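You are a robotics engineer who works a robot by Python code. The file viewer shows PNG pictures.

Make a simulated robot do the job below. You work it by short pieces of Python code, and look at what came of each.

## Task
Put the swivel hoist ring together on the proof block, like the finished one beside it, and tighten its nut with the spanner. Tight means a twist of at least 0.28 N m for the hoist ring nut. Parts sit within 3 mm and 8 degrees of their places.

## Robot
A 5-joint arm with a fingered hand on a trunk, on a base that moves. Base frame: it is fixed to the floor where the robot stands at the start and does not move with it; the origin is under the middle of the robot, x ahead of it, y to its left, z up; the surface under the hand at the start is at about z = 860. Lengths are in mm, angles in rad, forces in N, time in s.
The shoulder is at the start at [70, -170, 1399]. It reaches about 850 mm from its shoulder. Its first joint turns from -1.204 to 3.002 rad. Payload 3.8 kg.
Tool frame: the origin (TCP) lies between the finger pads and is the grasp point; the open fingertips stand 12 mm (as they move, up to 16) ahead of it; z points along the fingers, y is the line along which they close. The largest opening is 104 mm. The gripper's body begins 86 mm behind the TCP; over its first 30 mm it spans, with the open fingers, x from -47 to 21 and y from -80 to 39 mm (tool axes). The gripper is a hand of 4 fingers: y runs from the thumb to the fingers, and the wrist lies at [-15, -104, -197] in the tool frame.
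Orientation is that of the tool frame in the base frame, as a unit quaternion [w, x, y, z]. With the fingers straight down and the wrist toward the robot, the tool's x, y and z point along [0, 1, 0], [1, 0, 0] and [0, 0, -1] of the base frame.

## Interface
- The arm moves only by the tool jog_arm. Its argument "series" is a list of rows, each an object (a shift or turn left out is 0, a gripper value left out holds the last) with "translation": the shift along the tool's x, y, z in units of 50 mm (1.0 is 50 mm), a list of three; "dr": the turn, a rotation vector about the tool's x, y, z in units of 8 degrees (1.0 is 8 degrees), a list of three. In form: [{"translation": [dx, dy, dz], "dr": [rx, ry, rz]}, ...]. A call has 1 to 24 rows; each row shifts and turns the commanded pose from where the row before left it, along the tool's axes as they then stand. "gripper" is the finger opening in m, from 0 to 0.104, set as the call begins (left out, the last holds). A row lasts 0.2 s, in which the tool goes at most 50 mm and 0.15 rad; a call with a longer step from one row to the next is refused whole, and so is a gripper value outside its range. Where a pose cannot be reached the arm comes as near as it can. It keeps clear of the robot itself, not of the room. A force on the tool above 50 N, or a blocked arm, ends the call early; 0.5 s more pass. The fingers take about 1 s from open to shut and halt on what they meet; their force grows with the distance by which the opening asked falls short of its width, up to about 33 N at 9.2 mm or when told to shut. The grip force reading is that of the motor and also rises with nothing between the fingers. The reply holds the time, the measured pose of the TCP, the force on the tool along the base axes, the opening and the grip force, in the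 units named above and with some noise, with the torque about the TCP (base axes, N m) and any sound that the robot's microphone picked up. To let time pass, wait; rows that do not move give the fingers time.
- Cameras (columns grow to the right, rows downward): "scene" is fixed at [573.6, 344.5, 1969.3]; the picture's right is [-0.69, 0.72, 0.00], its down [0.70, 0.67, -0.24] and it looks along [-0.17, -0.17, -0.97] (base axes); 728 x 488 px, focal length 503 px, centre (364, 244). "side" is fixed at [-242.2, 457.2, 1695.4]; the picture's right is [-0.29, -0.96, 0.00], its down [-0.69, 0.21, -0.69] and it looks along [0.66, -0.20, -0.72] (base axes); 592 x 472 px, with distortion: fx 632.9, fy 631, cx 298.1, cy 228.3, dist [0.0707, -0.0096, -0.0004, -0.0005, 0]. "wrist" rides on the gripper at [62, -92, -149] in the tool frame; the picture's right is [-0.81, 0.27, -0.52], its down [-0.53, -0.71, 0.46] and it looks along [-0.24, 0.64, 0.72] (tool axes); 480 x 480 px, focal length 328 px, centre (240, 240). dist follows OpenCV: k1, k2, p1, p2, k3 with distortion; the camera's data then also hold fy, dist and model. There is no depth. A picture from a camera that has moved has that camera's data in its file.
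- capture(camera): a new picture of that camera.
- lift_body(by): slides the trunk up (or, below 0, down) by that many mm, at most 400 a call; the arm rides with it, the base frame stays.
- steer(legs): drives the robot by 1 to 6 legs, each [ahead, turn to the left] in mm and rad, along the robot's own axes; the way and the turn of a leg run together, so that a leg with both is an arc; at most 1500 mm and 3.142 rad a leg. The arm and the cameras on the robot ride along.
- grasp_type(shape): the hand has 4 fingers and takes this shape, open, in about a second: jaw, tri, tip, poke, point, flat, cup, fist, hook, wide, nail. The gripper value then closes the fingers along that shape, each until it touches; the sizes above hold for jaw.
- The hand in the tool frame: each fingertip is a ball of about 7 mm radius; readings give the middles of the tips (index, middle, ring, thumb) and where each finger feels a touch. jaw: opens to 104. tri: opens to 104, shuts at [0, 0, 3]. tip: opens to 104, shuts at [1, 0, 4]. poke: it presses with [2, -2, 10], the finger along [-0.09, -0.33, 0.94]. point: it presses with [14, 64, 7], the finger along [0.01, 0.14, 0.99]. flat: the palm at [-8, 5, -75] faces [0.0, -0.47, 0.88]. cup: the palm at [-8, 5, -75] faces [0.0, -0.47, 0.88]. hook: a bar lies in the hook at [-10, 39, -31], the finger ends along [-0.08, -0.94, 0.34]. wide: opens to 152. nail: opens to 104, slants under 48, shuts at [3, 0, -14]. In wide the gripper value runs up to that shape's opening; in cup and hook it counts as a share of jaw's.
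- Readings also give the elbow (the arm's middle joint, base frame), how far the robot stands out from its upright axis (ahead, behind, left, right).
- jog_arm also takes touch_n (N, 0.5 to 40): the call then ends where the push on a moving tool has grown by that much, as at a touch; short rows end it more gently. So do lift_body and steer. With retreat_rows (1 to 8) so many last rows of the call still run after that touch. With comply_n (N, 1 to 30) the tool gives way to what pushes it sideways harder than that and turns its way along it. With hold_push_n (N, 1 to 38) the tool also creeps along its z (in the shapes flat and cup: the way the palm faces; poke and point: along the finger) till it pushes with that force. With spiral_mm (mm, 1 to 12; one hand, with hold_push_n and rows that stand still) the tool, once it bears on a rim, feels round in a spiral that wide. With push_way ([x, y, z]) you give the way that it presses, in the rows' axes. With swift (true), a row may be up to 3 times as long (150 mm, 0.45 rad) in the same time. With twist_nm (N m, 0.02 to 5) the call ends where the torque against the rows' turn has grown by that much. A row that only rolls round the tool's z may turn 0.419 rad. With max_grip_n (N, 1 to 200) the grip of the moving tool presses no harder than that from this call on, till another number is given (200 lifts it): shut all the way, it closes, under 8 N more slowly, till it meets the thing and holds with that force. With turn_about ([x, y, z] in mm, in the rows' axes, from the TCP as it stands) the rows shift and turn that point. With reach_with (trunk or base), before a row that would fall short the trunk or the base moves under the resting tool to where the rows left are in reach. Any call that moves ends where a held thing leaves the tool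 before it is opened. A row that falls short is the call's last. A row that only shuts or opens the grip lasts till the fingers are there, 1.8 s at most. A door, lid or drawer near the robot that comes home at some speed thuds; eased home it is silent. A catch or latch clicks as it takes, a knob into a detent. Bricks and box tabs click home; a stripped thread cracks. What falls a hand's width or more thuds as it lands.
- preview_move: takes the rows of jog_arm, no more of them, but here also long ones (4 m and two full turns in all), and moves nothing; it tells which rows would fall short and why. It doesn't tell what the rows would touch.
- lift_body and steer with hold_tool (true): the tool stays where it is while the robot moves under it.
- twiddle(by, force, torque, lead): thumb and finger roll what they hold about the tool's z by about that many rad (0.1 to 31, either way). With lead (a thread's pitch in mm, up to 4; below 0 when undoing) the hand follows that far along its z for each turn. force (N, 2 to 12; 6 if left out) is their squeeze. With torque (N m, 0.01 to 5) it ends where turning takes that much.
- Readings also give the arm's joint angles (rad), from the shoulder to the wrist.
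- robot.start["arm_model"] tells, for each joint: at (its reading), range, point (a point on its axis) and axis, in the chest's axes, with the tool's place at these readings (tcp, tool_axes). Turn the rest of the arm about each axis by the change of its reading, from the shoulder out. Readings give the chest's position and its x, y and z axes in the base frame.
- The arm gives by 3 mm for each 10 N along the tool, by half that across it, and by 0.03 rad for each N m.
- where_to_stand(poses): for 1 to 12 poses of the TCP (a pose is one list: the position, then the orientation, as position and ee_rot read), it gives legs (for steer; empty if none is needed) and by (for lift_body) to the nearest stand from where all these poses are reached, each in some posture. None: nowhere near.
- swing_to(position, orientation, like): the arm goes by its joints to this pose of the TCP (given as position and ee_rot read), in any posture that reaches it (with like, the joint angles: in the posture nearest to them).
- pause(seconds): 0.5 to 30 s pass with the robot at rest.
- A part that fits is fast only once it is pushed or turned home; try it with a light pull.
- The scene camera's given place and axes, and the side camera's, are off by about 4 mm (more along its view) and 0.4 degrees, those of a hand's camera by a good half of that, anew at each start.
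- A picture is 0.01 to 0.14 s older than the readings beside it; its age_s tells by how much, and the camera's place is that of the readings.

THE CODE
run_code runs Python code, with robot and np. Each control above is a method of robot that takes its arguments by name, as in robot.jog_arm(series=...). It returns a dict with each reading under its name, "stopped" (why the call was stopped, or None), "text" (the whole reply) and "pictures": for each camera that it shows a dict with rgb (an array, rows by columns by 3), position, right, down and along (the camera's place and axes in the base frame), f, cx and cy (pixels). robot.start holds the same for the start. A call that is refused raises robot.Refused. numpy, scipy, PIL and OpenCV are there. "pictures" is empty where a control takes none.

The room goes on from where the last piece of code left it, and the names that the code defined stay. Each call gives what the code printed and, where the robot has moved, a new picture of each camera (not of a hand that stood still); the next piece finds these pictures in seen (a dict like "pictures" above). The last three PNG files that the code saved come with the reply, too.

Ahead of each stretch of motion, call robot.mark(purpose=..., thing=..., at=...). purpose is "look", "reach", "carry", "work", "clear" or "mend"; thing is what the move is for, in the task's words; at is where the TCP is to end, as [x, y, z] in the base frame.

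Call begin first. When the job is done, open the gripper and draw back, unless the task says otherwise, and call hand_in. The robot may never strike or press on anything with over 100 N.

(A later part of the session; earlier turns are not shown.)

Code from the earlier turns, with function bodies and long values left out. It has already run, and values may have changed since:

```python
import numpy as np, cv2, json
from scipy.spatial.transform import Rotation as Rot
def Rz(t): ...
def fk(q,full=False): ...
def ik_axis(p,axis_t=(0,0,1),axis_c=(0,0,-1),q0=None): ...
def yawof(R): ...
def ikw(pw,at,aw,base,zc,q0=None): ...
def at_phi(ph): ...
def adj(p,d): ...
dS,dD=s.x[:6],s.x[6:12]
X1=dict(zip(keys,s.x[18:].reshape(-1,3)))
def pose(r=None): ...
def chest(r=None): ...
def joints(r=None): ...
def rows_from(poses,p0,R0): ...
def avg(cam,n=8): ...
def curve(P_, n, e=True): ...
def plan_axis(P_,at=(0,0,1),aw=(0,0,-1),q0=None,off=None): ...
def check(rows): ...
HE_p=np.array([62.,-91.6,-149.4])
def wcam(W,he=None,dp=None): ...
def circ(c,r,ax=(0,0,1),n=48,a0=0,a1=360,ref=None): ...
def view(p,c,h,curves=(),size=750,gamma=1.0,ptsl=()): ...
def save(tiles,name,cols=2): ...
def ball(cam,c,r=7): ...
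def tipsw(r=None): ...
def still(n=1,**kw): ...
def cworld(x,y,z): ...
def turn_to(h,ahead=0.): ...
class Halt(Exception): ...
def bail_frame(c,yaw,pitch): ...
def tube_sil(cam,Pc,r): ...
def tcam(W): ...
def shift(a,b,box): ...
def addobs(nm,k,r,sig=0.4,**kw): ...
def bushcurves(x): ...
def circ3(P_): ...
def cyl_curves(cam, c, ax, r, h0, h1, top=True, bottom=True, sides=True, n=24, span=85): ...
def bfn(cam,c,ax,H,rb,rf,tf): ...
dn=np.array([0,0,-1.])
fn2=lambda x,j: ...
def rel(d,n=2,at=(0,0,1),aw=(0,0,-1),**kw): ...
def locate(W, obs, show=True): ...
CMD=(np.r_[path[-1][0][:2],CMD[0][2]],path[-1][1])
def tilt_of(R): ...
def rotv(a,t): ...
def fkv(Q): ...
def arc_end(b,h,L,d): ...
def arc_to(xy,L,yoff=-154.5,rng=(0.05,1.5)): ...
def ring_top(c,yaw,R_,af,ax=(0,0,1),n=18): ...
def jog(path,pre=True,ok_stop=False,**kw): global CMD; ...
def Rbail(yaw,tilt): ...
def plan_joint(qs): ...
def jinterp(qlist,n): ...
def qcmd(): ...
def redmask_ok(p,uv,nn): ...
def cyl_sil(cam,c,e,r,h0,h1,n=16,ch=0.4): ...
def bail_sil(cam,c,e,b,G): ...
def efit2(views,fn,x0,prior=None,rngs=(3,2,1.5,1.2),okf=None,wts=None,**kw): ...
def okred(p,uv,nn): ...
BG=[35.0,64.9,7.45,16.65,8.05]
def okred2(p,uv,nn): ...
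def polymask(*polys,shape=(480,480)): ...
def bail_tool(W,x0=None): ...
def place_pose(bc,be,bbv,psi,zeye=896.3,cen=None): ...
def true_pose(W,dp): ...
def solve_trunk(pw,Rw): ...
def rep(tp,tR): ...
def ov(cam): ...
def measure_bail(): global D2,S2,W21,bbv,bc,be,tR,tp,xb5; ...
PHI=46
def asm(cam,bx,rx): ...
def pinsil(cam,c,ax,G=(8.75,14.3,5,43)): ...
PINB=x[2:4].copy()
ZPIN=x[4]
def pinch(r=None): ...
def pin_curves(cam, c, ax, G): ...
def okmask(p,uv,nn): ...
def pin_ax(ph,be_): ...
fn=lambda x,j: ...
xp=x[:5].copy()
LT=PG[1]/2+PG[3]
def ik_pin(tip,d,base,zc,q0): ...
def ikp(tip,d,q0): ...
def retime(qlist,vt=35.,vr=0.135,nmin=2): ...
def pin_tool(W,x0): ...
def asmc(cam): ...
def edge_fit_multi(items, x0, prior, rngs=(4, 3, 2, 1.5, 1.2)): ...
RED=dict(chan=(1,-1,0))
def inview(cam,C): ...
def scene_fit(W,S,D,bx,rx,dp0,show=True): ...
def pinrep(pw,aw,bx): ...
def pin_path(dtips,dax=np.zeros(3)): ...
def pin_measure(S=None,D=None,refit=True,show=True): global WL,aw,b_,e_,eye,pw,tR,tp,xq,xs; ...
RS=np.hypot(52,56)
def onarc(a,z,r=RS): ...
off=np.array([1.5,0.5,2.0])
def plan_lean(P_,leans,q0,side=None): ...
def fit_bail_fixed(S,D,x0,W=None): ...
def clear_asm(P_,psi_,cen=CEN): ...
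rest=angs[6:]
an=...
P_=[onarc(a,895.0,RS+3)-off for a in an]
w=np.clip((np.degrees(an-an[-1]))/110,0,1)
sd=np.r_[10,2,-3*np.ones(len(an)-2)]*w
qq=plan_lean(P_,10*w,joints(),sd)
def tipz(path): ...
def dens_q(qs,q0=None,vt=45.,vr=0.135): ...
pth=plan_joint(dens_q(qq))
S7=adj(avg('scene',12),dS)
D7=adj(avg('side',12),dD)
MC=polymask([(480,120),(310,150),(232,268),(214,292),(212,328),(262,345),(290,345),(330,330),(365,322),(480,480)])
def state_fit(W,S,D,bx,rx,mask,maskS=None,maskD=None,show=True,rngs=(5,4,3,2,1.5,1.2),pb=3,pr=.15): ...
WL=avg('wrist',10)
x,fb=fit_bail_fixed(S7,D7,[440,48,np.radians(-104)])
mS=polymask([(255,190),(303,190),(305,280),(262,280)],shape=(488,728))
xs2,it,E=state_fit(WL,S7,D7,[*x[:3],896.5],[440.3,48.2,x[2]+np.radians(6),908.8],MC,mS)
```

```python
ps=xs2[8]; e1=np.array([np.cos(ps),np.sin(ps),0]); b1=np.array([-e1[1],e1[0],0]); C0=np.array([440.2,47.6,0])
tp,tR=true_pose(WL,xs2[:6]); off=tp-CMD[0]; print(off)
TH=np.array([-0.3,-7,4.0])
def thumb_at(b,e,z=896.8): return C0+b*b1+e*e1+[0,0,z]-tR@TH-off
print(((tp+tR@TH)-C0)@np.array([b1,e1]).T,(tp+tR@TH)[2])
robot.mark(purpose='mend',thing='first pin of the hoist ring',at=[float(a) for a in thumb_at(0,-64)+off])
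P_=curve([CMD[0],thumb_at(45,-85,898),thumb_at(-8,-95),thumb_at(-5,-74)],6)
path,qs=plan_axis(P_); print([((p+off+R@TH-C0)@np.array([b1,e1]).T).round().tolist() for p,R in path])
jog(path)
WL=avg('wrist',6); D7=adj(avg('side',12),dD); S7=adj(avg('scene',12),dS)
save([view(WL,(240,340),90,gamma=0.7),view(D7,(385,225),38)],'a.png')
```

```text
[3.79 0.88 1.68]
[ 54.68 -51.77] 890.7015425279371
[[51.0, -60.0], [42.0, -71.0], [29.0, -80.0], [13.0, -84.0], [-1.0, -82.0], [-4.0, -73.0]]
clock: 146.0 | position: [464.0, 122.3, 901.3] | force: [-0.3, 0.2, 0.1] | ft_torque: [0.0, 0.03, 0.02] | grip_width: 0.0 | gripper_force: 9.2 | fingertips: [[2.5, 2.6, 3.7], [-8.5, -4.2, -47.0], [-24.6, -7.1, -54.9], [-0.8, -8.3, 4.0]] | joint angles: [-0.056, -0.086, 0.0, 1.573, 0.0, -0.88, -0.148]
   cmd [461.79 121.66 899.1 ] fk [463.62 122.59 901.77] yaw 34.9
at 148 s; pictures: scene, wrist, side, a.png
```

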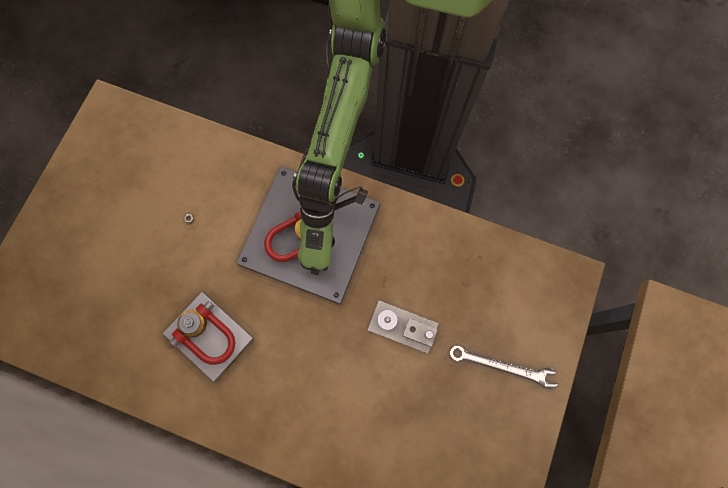

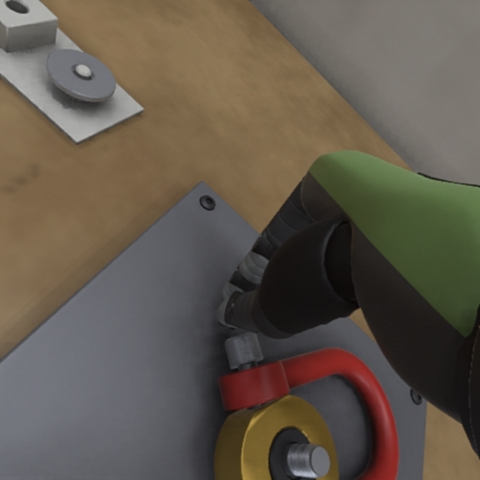

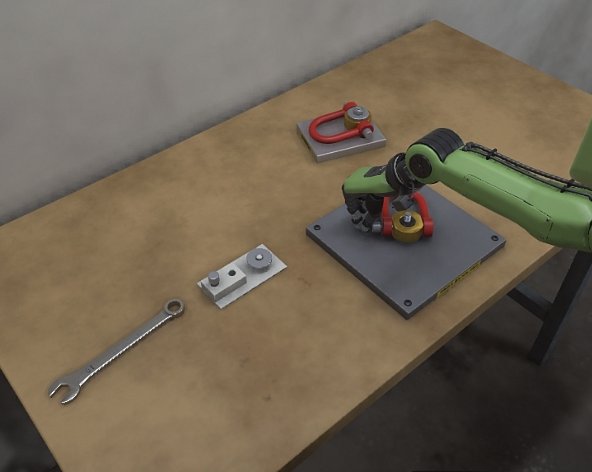

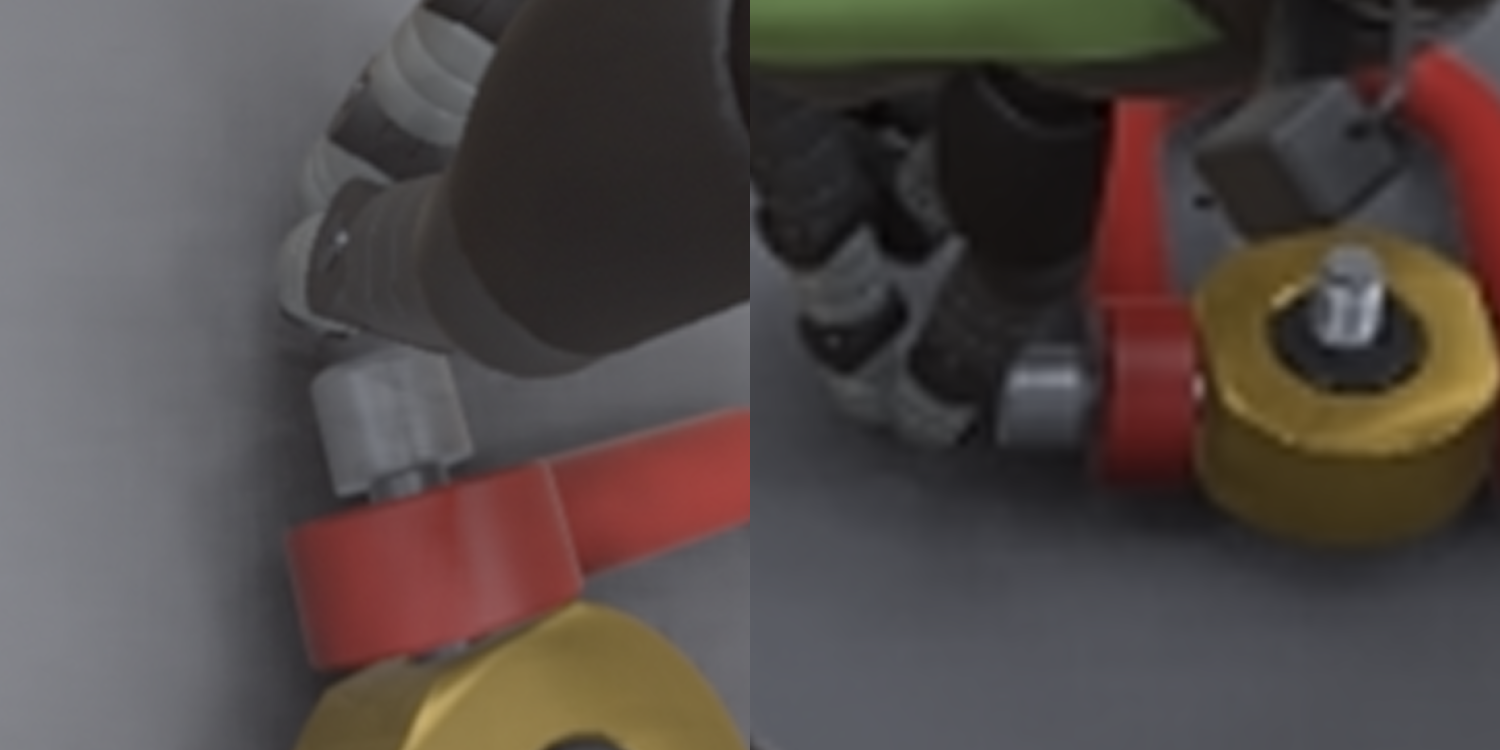

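```python
p=CMD[0]; P_=[p+e1*s+b1*t+[0,0,z] for s,t,z in((2,0,0.5),(4,0.3,1),(6,0.8,1),(8,1.8,1),(10,3,1),(12,4,1),(14,4.5,1))]
path,qs=plan_axis(P_)
r=jog(path,touch_n=10,ok_stop=True)
WL=avg('wrist',6); D7=adj(avg('side',8),dD); S7=adj(avg('scene',8),dS)
mS=polymask([(297,150),(335,150),(335,280),(297,280)],shape=(488,728)); mD=polymask([(330,150),(425,150),(425,208),(385,215),(375,240),(330,240)],shape=(472,592))
xs2,it,E=state_fit(WL,S7,D7,[439.5,47,xs2[8],896.5],[440.2,47.3,xs2[8]+np.radians(2),908.5],MC,mS,mD)
save([view(it[0][0],(285,385),100,it[0][1]+it[1][1]+it[2][1],gamma=0.7),view(WL,(260,380),70,gamma=0.7)],'a.png')
```

```text
clock: 151.6 | position: [466.9, 110.1, 902.6] | force: [1.3, 6.5, 1.0] | ft_torque: [0.0, 0.0, -0.02] | grip_width: 0.0 | gripper_force: 8.6 | fingertips: [[1.2, 7.1, 5.5], [-8.6, -4.4, -51.5], [-25.2, -6.6, -60.1], [-1.1, -2.9, 3.1]] | joint angles: [-0.075, -0.059, 0.0, 1.599, 0.0, -0.88, -0.094]
   cmd [461.53 106.96 900.1 ] fk [466.52 109.08 903.3 ] yaw 32.5
dp [-0.02 -0.52 -0.46] bail [437.33  47.53] -108.61 896.6 ring [440.51  46.64] -102.99 907.7 rms 0.30 ['b3', 'b4'] | bail-ring: e 0.17 b -3.30 yaw -5.62
at 153 s; pictures: scene, wrist, side, a.png
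```

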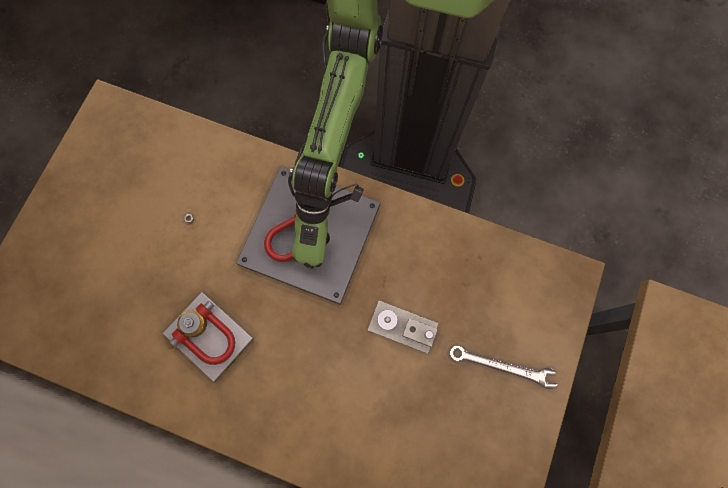

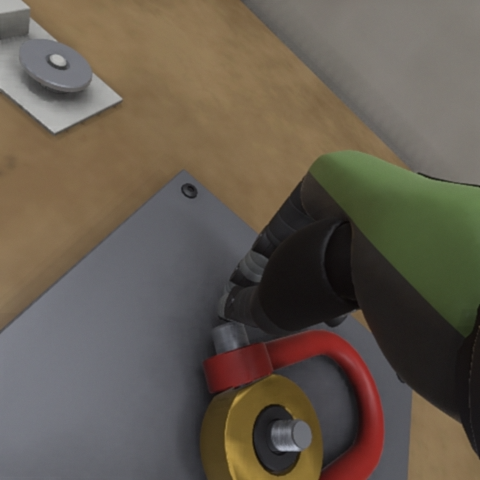

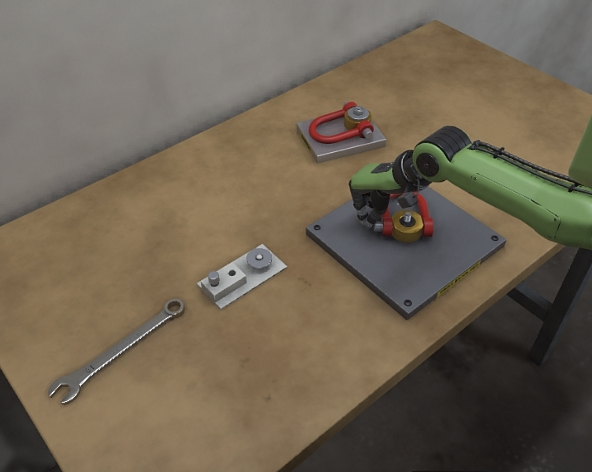

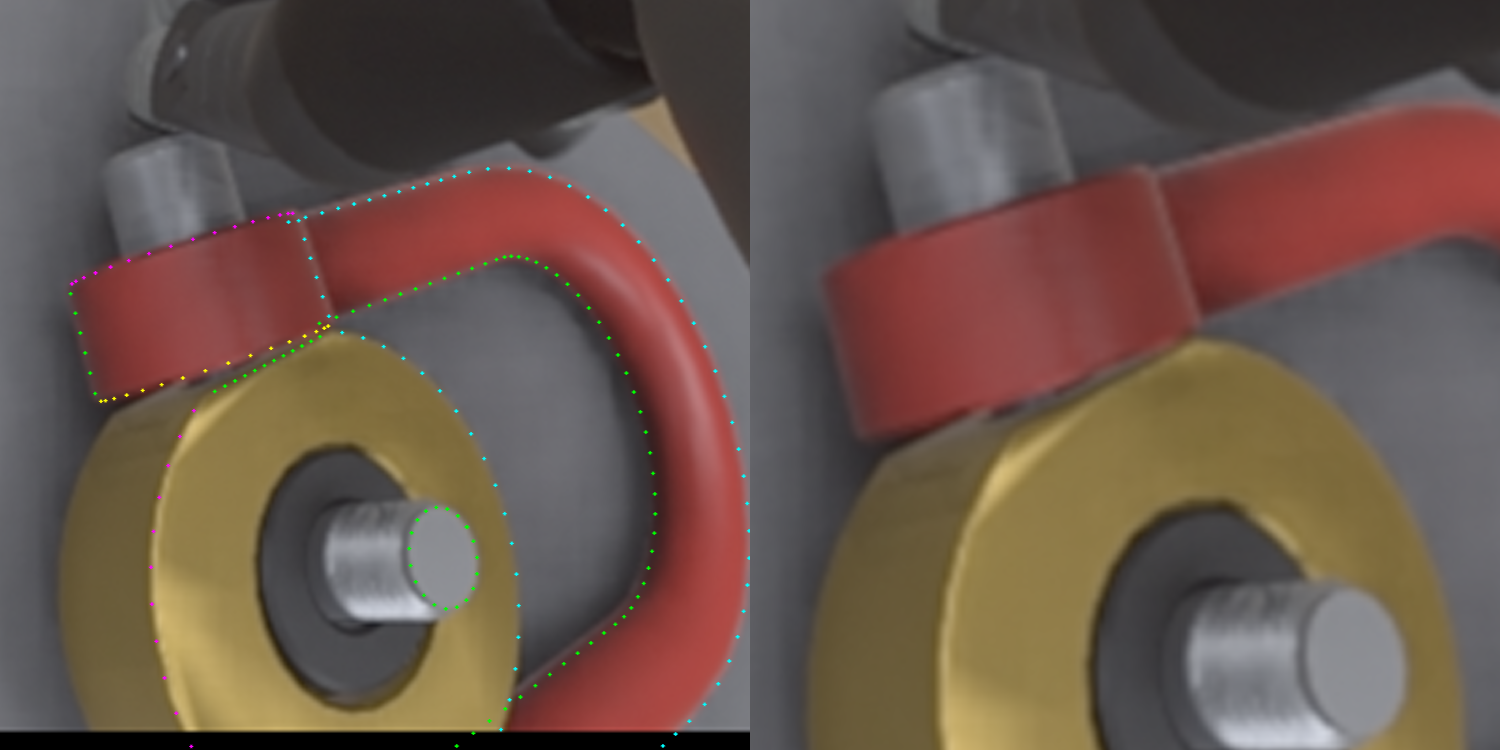

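```python
p=CMD[0]; P_=[p+e1*s+b1*t for s,t in((1.5,0.7),(3,1.4),(4.5,2.0),(5.5,2.5))]
path,qs=plan_axis(P_)
r=jog(path,touch_n=9,ok_stop=True)
WL=avg('wrist',6); D7=adj(avg('side',8),dD); S7=adj(avg('scene',8),dS)
xs2,it,E=state_fit(WL,S7,D7,xs2[6:10],[440.2,47.0,xs2[12],908.3],MC,mS,mD)
save([view(it[0][0],(285,385),100,it[0][1]+it[1][1]+it[2][1],gamma=0.7),view(WL,(260,380),70,gamma=0.7)],'a.png')
```

```text
clock: 156.3 | position: [468.2, 106.5, 902.2] | force: [3.7, 11.5, -1.0] | ft_torque: [0.0, -0.02, -0.1] | grip_width: 0.0 | gripper_force: 8.4 | fingertips: [[1.9, 7.0, 4.8], [-9.1, -3.1, -55.8], [-25.4, -5.7, -63.1], [2.5, -0.9, 2.5]] | joint angles: [-0.079, -0.051, 0.0, 1.607, 0.0, -0.883, -0.077]
   cmd [462.12 100.95 900.1 ] fk [468.72 107.22 904.03] yaw 31.7
dp [-0.04 -0.63  0.38] bail [438.85  46.14] -108.17 896.5 ring [440.18  46.76] -106.37 907.9 rms 0.28 ['b3'] | bail-ring: e 1.01 b -1.07 yaw -1.80
at 158 s; pictures: scene, wrist, side, a.png
```

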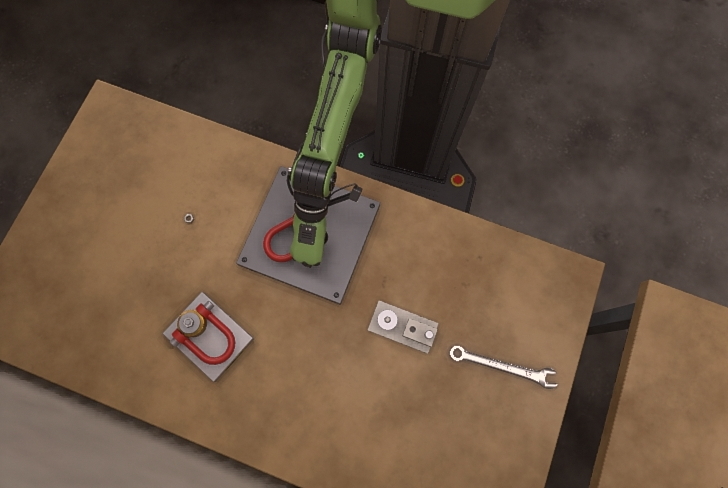

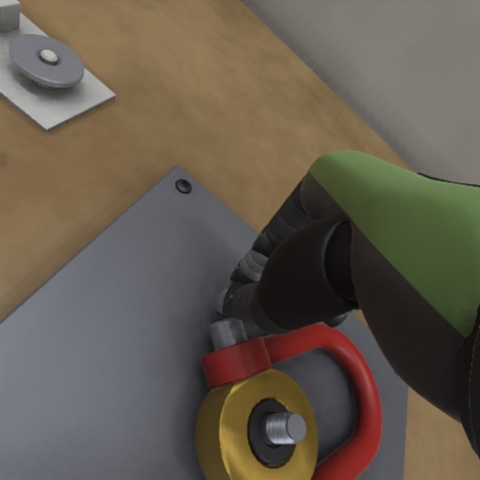

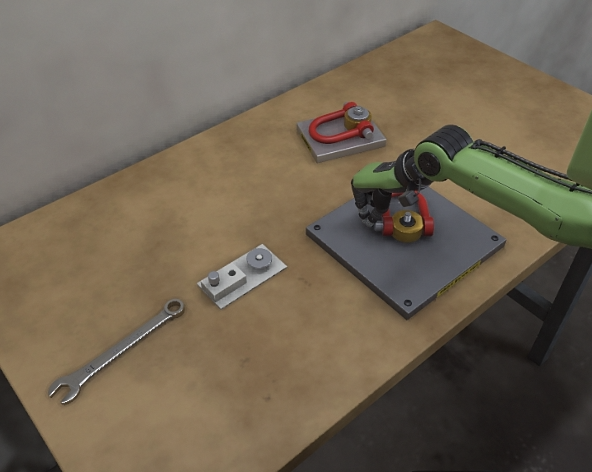

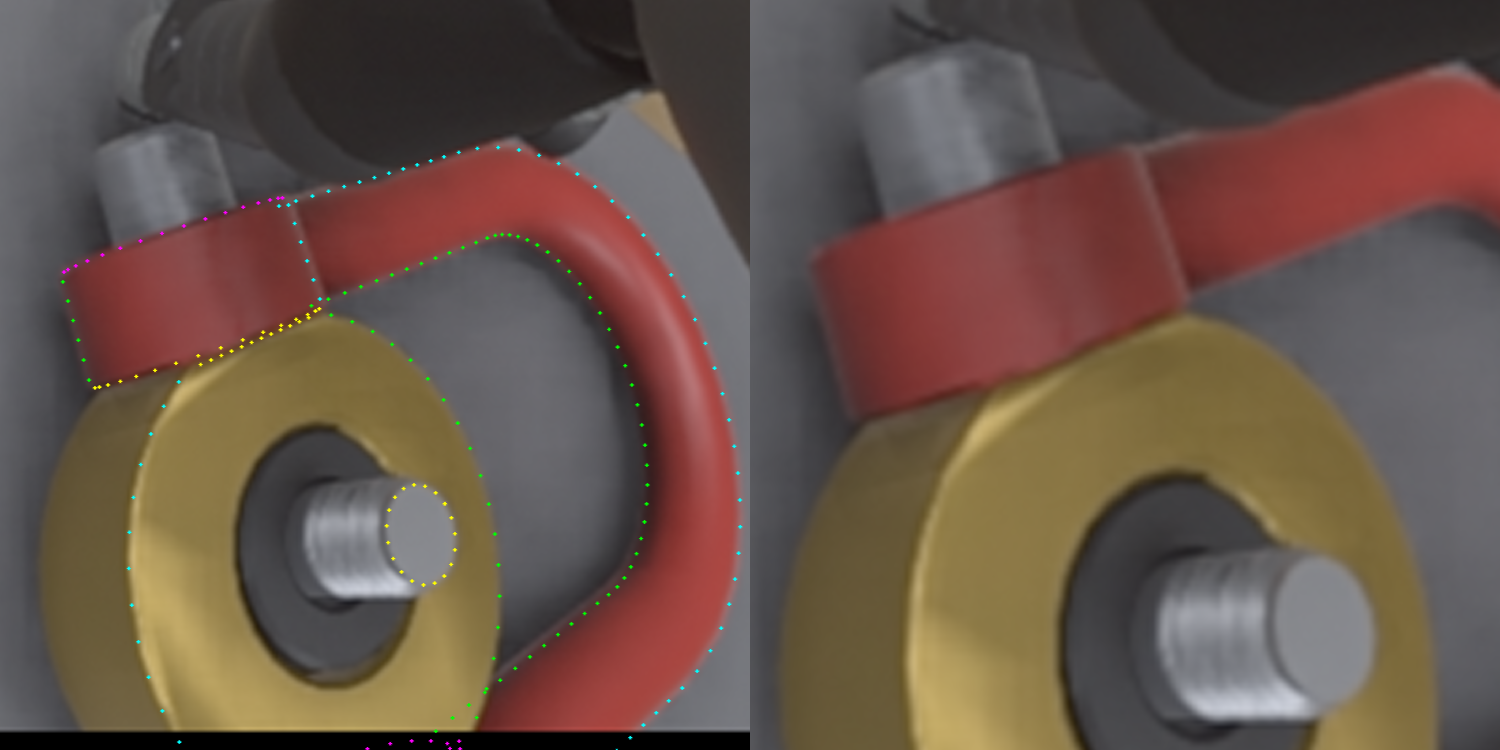

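```python
p=CMD[0]; P_=[p+e1*s+b1*t for s,t in((0.6,0.8),(1.2,1.6))]
path,qs=plan_axis(P_)
r=jog(path)
WL=avg('wrist',6); D7=adj(avg('side',8),dD); S7=adj(avg('scene',8),dS)
xs2,it,E=state_fit(WL,S7,D7,xs2[6:10],[440.2,46.9,xs2[12],908.3],MC,mS,mD)
save([view(it[0][0],(285,385),100,it[0][1]+it[1][1]+it[2][1],gamma=0.7),view(WL,(260,380),70,gamma=0.7)],'a.png')
```

```text
clock: 160.3 | position: [469.4, 105.6, 903.5] | force: [3.5, 11.5, -0.9] | ft_torque: [0.01, 0.01, -0.07] | grip_width: 0.0 | gripper_force: 8.9 | fingertips: [[1.9, 7.0, 4.8], [-9.1, -2.7, -58.1], [-25.4, -5.7, -63.1], [3.1, -1.8, 3.2]] | joint angles: [-0.079, -0.047, 0.0, 1.607, 0.0, -0.883, -0.073]
   cmd [463.24  99.29 900.1 ] fk [469.55 105.64 903.91] yaw 31.6
dp [-0.3  -0.82 -0.79] bail [439.35  45.94] -108.45 896.0 ring [440.1   46.78] -106.86 908.2 rms 0.30 ['b3', 'b4'] | bail-ring: e 1.04 b -0.45 yaw -1.59
at 162 s; pictures: scene, wrist, side, a.png
```

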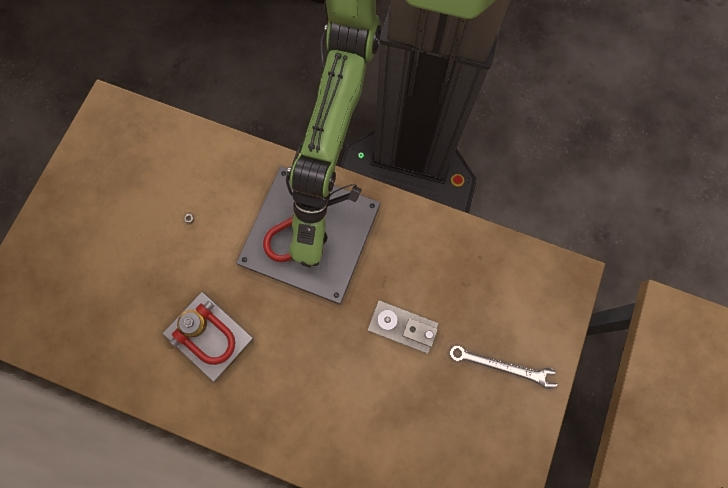

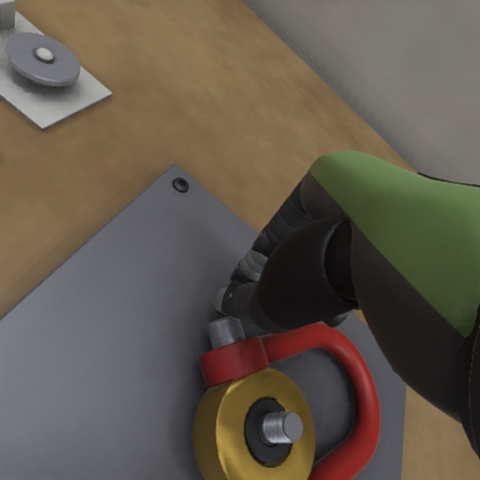

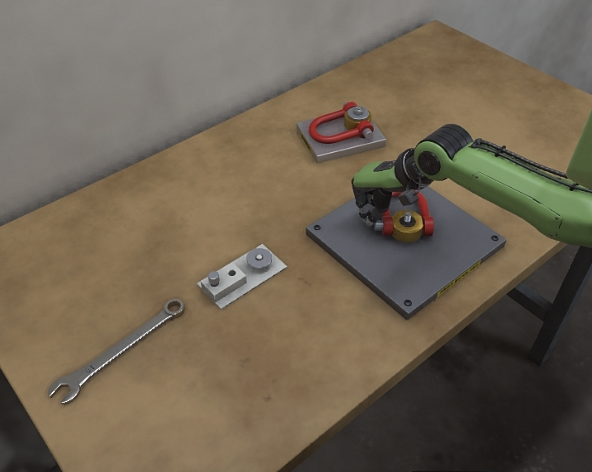

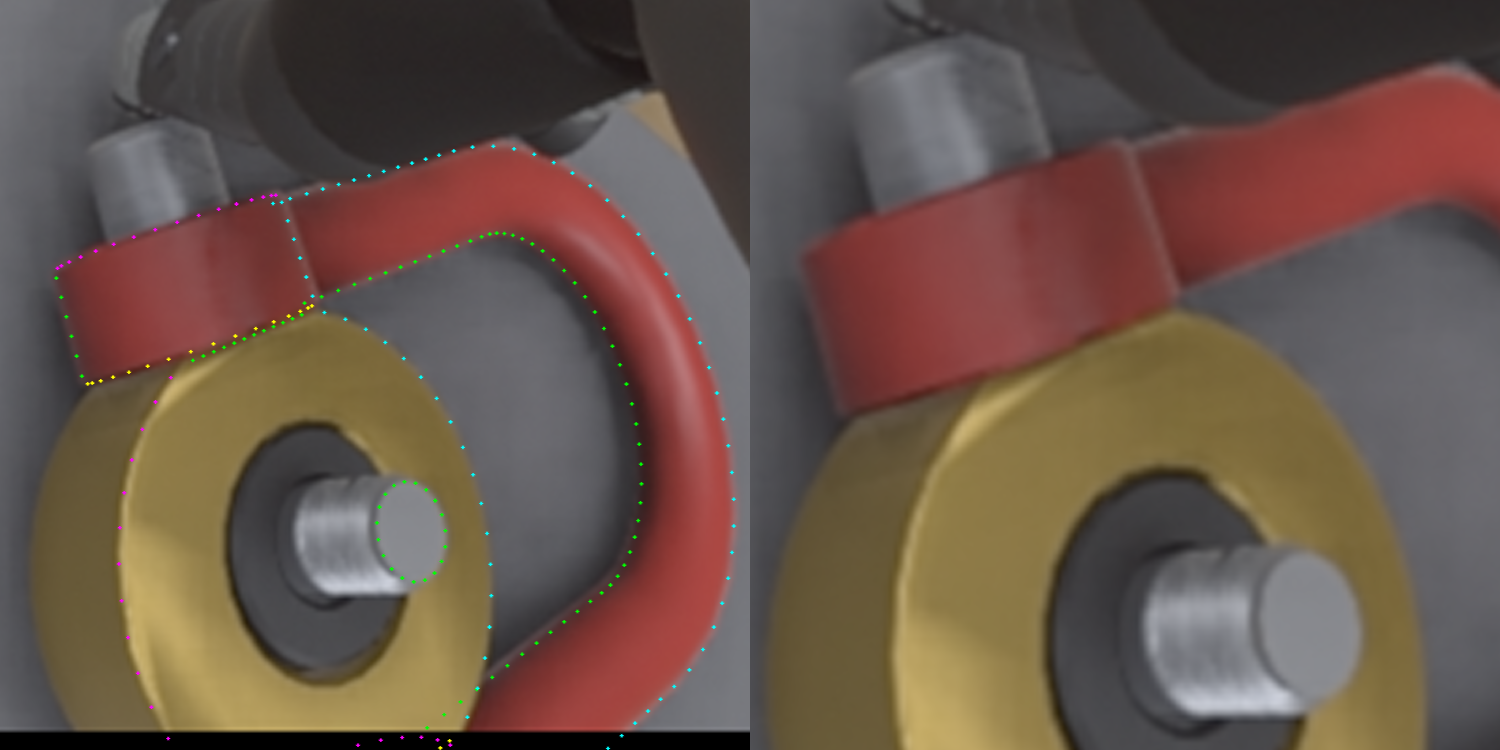

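```python
c,h=chest(); hB2=np.radians(62.)
PC=np.array([0.5,-0.2,3.3])
q1,e,R1,pp=ikw([*PINB,942],at_phi(-PHI),(0,0,-1),(*c[:2],hB2),c[2],np.radians([-3,0,85,-25,-59])); print(np.degrees(q1),e,np.degrees(yawof(R1)))
robot.mark(purpose='clear',thing='first pin of the hoist ring',at=[float(a) for a in CMD[0]-22*e1+[0,0,20]])
path,qs=plan_axis([CMD[0]-9*e1+[0,0,1],CMD[0]-19*e1+[0,0,8]])
qm,e=ik_axis(Rz(h).T@(CMD[0]-22*e1+[10,0,50]-c),q0=qs[-1])
path+=plan_joint(retime([qs[-1],qm,q1])); print(np.array([p+off for p,R in path]).round())
jog(path)
robot.mark(purpose='reach',thing='second pin of the hoist ring',at=[*PINB.tolist(),902])
turn_to(hB2)
S8=adj(avg('scene',24),dS); D8=adj(avg('side',24),dD)
W30=avg('wrist',8); c30=wcam(W30)
save([view(c30,(190,300),70,pinsil(c30,[*PINB,ZPIN],dn,(9,15)),gamma=0.7),view(S8,(300,238),40)],'a.png')
```

```text
[ -0.51  -0.5   85.64 -28.83 -60.44] 2.7620457945178936e-13 105.9937643128592
[[470. 109. 903.]
 [473. 118. 910.]
 [484. 118. 926.]
 [495. 116. 932.]
 [506. 114. 934.]
 [517. 112. 936.]
 [528. 109. 937.]
 [540. 106. 938.]
 [550. 104. 939.]
 [560. 101. 941.]
 [568.  99. 942.]
 [575.  97. 944.]]
clock: 164.7 | position: [574.3, 97.5, 944.7] | force: [0.1, -0.1, 0.0] | ft_torque: [-0.02, 0.01, -0.01] | grip_width: 0.0 | gripper_force: 8.8 | fingertips: [[2.4, 5.4, 4.4], [-9.1, -2.7, -58.1], [-25.4, -5.7, -63.1], [-0.7, -4.8, 2.7]] | joint angles: [0.009, -0.01, 0.0, 1.487, 0.0, -0.52, -1.056]
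   cmd [571.01  96.09 942.  ] fk [575.49  96.25 944.51] yaw 72.5
clock: 167.0 | position: [427.0, 394.9, 943.4] | force: [0.4, 0.3, 0.7] | ft_torque: [0.0, -0.01, 0.02] | grip_width: 0.0 | gripper_force: 8.9 | fingertips: [[2.4, 5.4, 4.4], [-9.1, -2.7, -58.1], [-25.4, -5.7, -63.1], [-0.7, -4.8, 2.7]] | joint angles: [0.009, -0.012, 0.0, 1.485, 0.0, -0.518, -1.056]
   chest [   3.6    0.2 1483.3] heading 61.78 cmd [424.43 392.45 942.  ] fk [427.07 395.48 943.91]
at 171 s; pictures: scene, wrist, side, a.png
```

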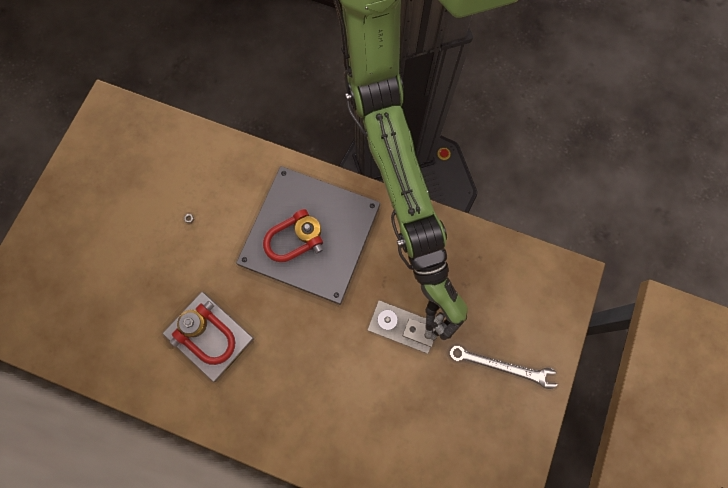

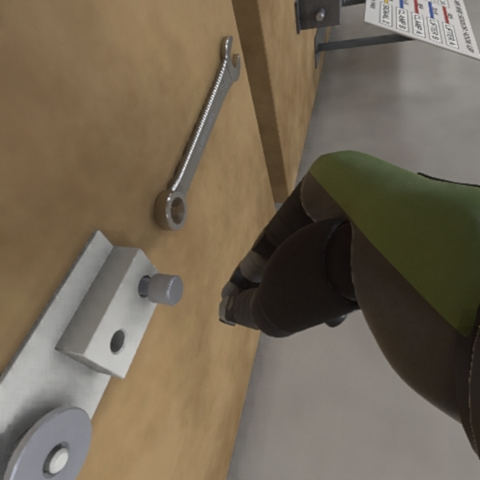

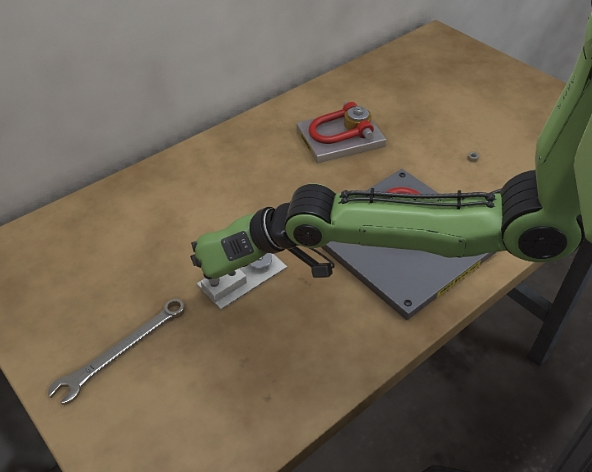

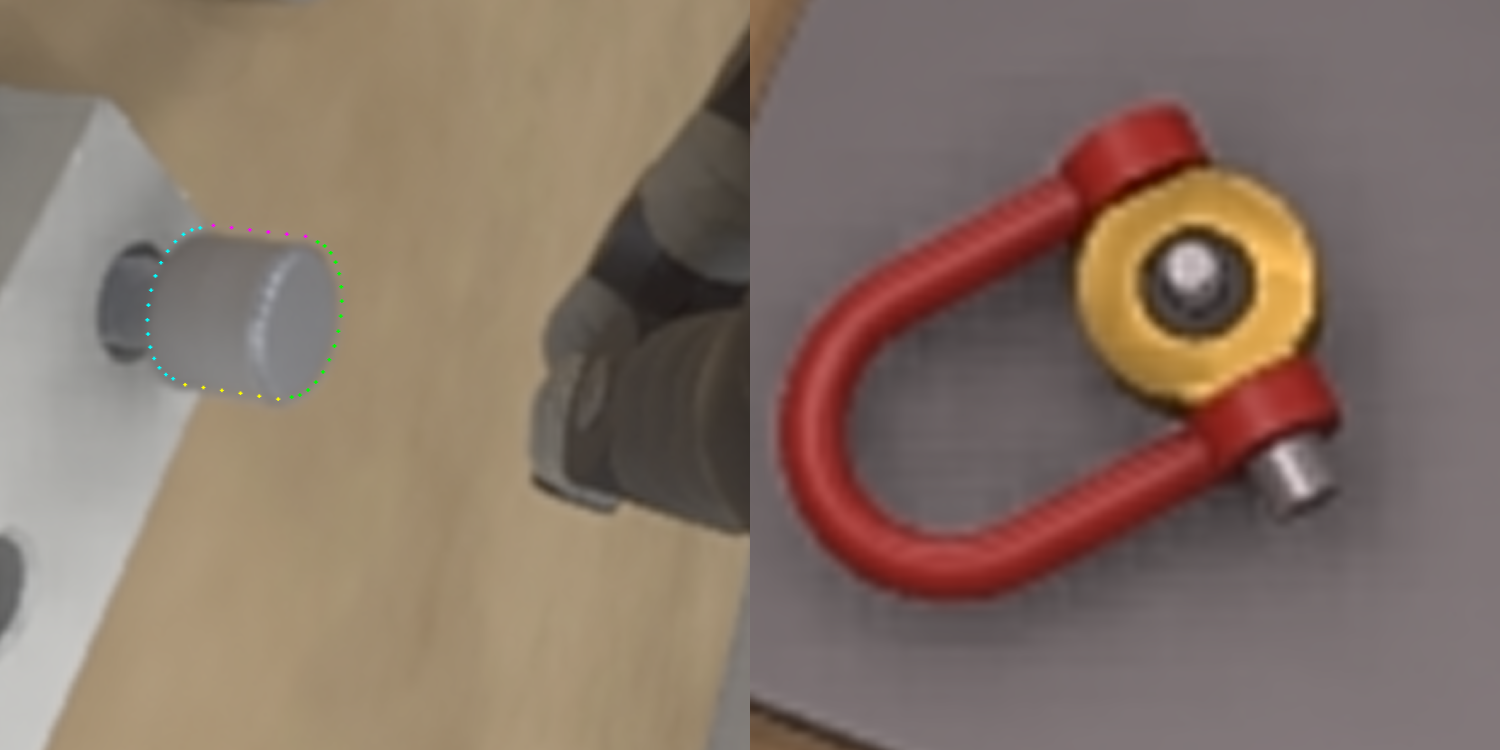

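```python
def pin_standing(W,P0):
    cam=wcam(W); cam['mask']=W.get('mask',np.zeros((480,480),np.uint8))
    x,e,E=efit2([cam],lambda x,j:pinsil(cam,x,dn,(9,15)),[*P0,ZPIN],prior=[.8,.8,.8],okf=okmask,rngs=(2.5,1.5,1)); return x
xB=pin_standing(W30,PINB); print(xB)
tp,tR=pose(); d=xB-[0,0,5.6]-(tp+tR@PC); print(d)
P_=curve([CMD[0],CMD[0]+[d[0],d[1],-12],CMD[0]+d],5)
path,qs=plan_axis(P_,at_phi(-PHI),(0,0,-1))
jog(path,gripper=0.025)
W31=avg('wrist',8); c31=wcam(W31); tp,tR=pose()
W31['mask']=polymask([(480,120),(310,150),(226,268),(226,284),(252,284),(256,300),(250,316),(208,316),(208,350),(300,380),(480,480)])
xB2=pin_standing(W31,PINB); v=tR.T@(xB2-[0,0,5.6]-tp); print(xB2,'pin axis point in tool',v,'pinch',pinch(),'lateral',((v-pinch())@[-1,0,1])/1.414)
save([view(c31,(235,300),60,pinsil(c31,xB2,dn,(9,15))+[ball(c31,t,6.4) for t in tipsw()[::3]],gamma=0.7,size=700)],'a.png')
```

```text
[426.18 394.43 904.56]
[ -2.81  -0.81 -41.77]
clock: 173.9 | position: [424.9, 393.4, 900.7] | force: [0.5, 0.3, -0.1] | ft_torque: [0.03, -0.02, -0.01] | grip_width: 21.3 | gripper_force: 0.1 | fingertips: [[-0.1, 18.4, 4.2], [-8.8, -4.7, -46.3], [-24.8, -6.9, -56.4], [0.3, -19.9, 2.7]] | joint angles: [0.035, -0.014, 0.0, 1.304, 0.0, -0.361, -1.056]
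   cmd [421.62 391.65 900.23] fk [424.58 394.29 902.61] yaw 105.9
[427.28 394.74 904.1 ] pin axis point in tool [-0.28  0.64  3.44] pinch [ 0.1  -0.75  3.45] lateral 0.2594146554134341
at 174 s; pictures: scene, wrist, side, a.png
```

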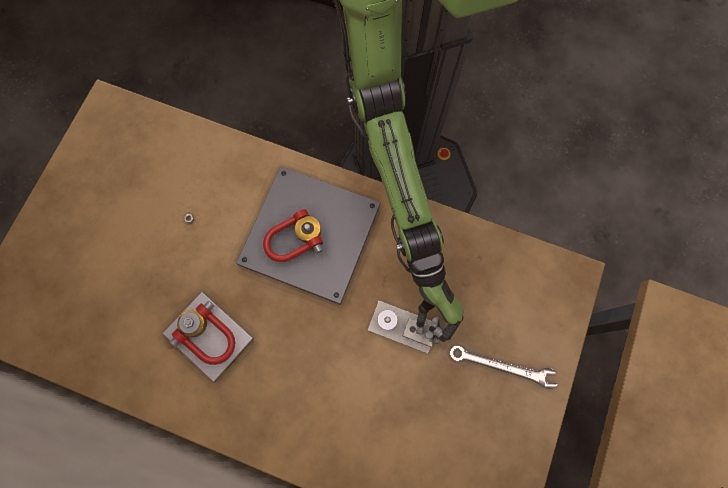

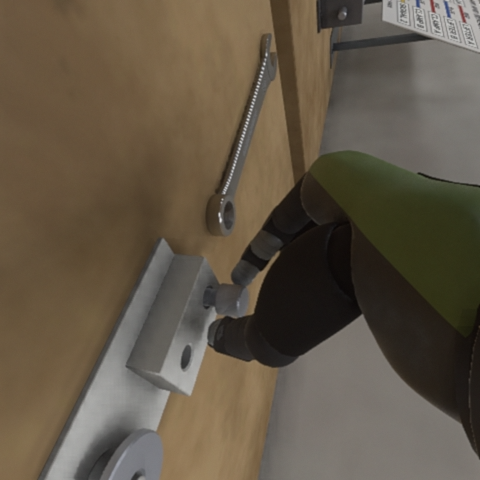

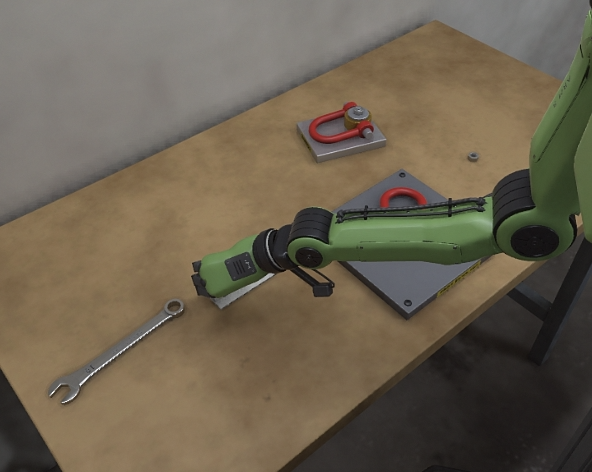

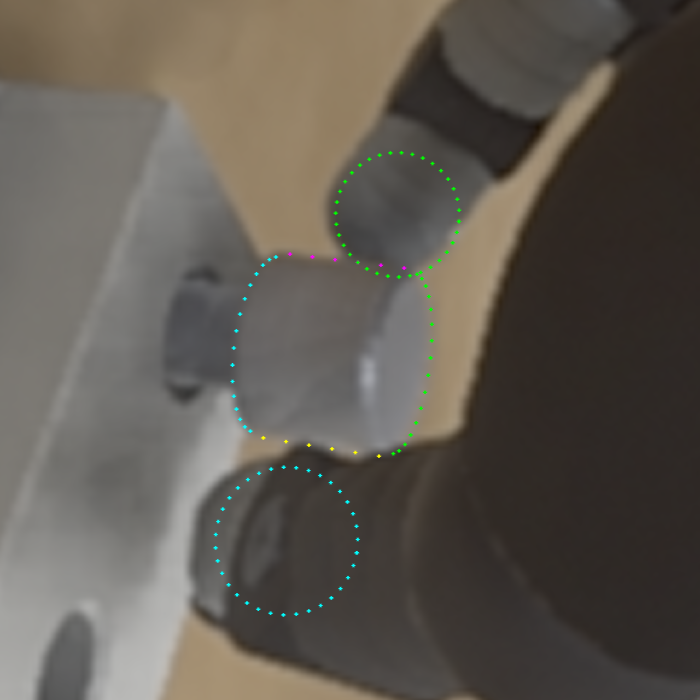

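```python
still(1,gripper=0.0,max_grip_n=9)
robot.mark(purpose='carry',thing='second pin of the hoist ring',at=[414.,-40.,900.])
path,qs=plan_axis(curve([CMD[0],CMD[0]+[0,0,35],CMD[0]+[0,0,58]],6),at_phi(-PHI),(0,0,-1))
jog(path)
W32=avg('wrist',8); xq,im=pin_tool(W32,xp); save([im],'a.png')
if abs(np.degrees(xq[3])-46)>4: raise Halt('pin turned')
turn_to(np.radians(27.3))
S9=adj(avg('scene',24),dS); D9=adj(avg('side',24),dD)
x,fb=fit_bail_fixed(S9,D9,xs2[6:9]); BP2=x
pm=xq[:3].copy(); pa_=pin_ax(*xq[3:])
dI=-np.array([np.cos(x[2]),np.sin(x[2]),0]); EYE=np.r_[x[:2],896.6]-43.05*dI
offI=np.array([3.0,2.7,1.5])
q1,e,P1,R1,pp=ikp(EYE-9*dI-offI,dI,np.radians([-28,12,94,-14,72])); print(np.degrees(q1),e,np.degrees(np.arcsin(R1[2,1])))
q2,e,_,_,_=ikp(EYE-55*dI+[0,0,35],dI,q1)
q0=qcmd(); qs=retime([q0,0.5*(q0+q2)+np.radians([0,0,6,0,0]),q2,q1]); path=plan_joint(qs)
print(np.array([np.r_[p,p+R@(pm+LT*pa_),p+R@HE_p] for p,R in path]).round(0)); print(check(rows_from(path,*CMD)))
```

```text
clock: 175.2 | position: [424.7, 393.2, 900.7] | force: [-0.5, 0.1, 0.0] | mean force: [-0.13, 0.09, 0.22] | ft_torque: [0.02, 0.01, -0.01] | grip_width: 11.4 | gripper_force: 8.9 | fingertips: [[0.0, 12.9, 3.4], [-7.7, -4.9, -52.6], [-24.4, -7.3, -61.2], [-0.2, -13.8, 2.4]] | touch: [[1.6, 9.3, 3.4], -, -, [0.7, -8.9, 2.3]] | joint angles: [0.035, -0.014, 0.0, 1.304, 0.0, -0.363, -1.056]
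clock: 176.9 | position: [422.6, 395.0, 958.8] | force: [-0.1, -0.1, -0.8] | ft_torque: [0.01, 0.0, 0.01] | grip_width: 11.3 | gripper_force: 9.1 | fingertips: [[0.0, 12.9, 3.4], [-7.5, -1.8, -57.7], [-26.4, -5.3, -65.1], [-0.2, -13.8, 2.4]] | touch: [[1.0, 9.5, 4.3], -, -, [0.6, -9.1, 1.6]] | joint angles: [-0.005, -0.017, 0.0, 1.555, 0.0, -0.574, -1.059]
   cmd [421.62 391.65 958.23] fk [424.24 394.38 959.23] yaw 105.9
pin in tool [2.05 1.07 3.99] [44.38 -1.77] 0.22
clock: 179.1 | position: [571.3, 92.6, 959.2] | force: [0.3, -0.5, -0.4] | ft_torque: [0.0, 0.0, -0.04] | grip_width: 11.3 | gripper_force: 8.9 | fingertips: [[0.0, 12.9, 3.4], [-7.5, -1.8, -57.7], [-26.4, -5.3, -65.1], [-0.2, -13.8, 2.4]] | touch: [[0.5, 9.1, 3.7], -, -, [1.0, -9.4, 1.7]] | joint angles: [-0.005, -0.017, 0.0, 1.555, 0.0, -0.574, -1.059]
   chest [   3.7    0.3 1483.3] heading 27.74 cmd [569.1   90.9  958.23] fk [572.8   91.7  959.23]
bail [439.68  45.99] -108.57785346595202 0.36
[-31.6   14.75  94.54 -10.93  79.77] 1.1264518794701935e-12 -5.172094262147235
[[ 563.   81.  954.  564.   83.  915.  391.   46. 1016.]
 [ 556.   71.  950.  556.   75.  911.  384.   42. 1016.]
 [ 548.   61.  946.  547.   68.  908.  377.   38. 1016.]
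 [ 540.   50.  942.  538.   60.  904.  370.   33. 1016.]
 [ 530.   39.  938.  528.   53.  902.  363.   28. 1018.]
 [ 520.   29.  935.  517.   47.  900.  356.   22. 1021.]
 [ 510.   19.  932.  507.   40.  898.  349.   16. 1025.]
 [ 499.   10.  929.  496.   34.  898.  343.    9. 1030.]
 [ 488.    1.  927.  486.   28.  899.  337.    1. 1035.]
 [ 478.   -7.  925.  476.   22.  900.  332.   -7. 1041.]
 [ 467.  -16.  924.  466.   17.  902.  328.  -17. 1047.]
 [ 457.  -23.  923.  457.   11.  904.  324.  -27. 1053.]
 [ 447.  -30.  922.  449.    5.  906.  321.  -37. 1059.]
 [ 437.  -37.  921.  441.   -0.  908.  318.  -48. 1063.]
 [ 429.  -43.  920.  435.   -6.  910.  316.  -58. 1067.]
 [ 421.  -49.  918.  429.  -11.  911.  314.  -69. 1069.]
 [ 414.  -53.  915.  424.  -16.  910.  313.  -78. 1069.]
 [ 408.  -55.  909.  420.  -18.  907.  312.  -84. 1066.]
 [ 407.  -43.  897.  420.   -6.  895.  312.  -75. 1053.]]
True
at 179 s; pictures: scene, wrist, side, a.png
```

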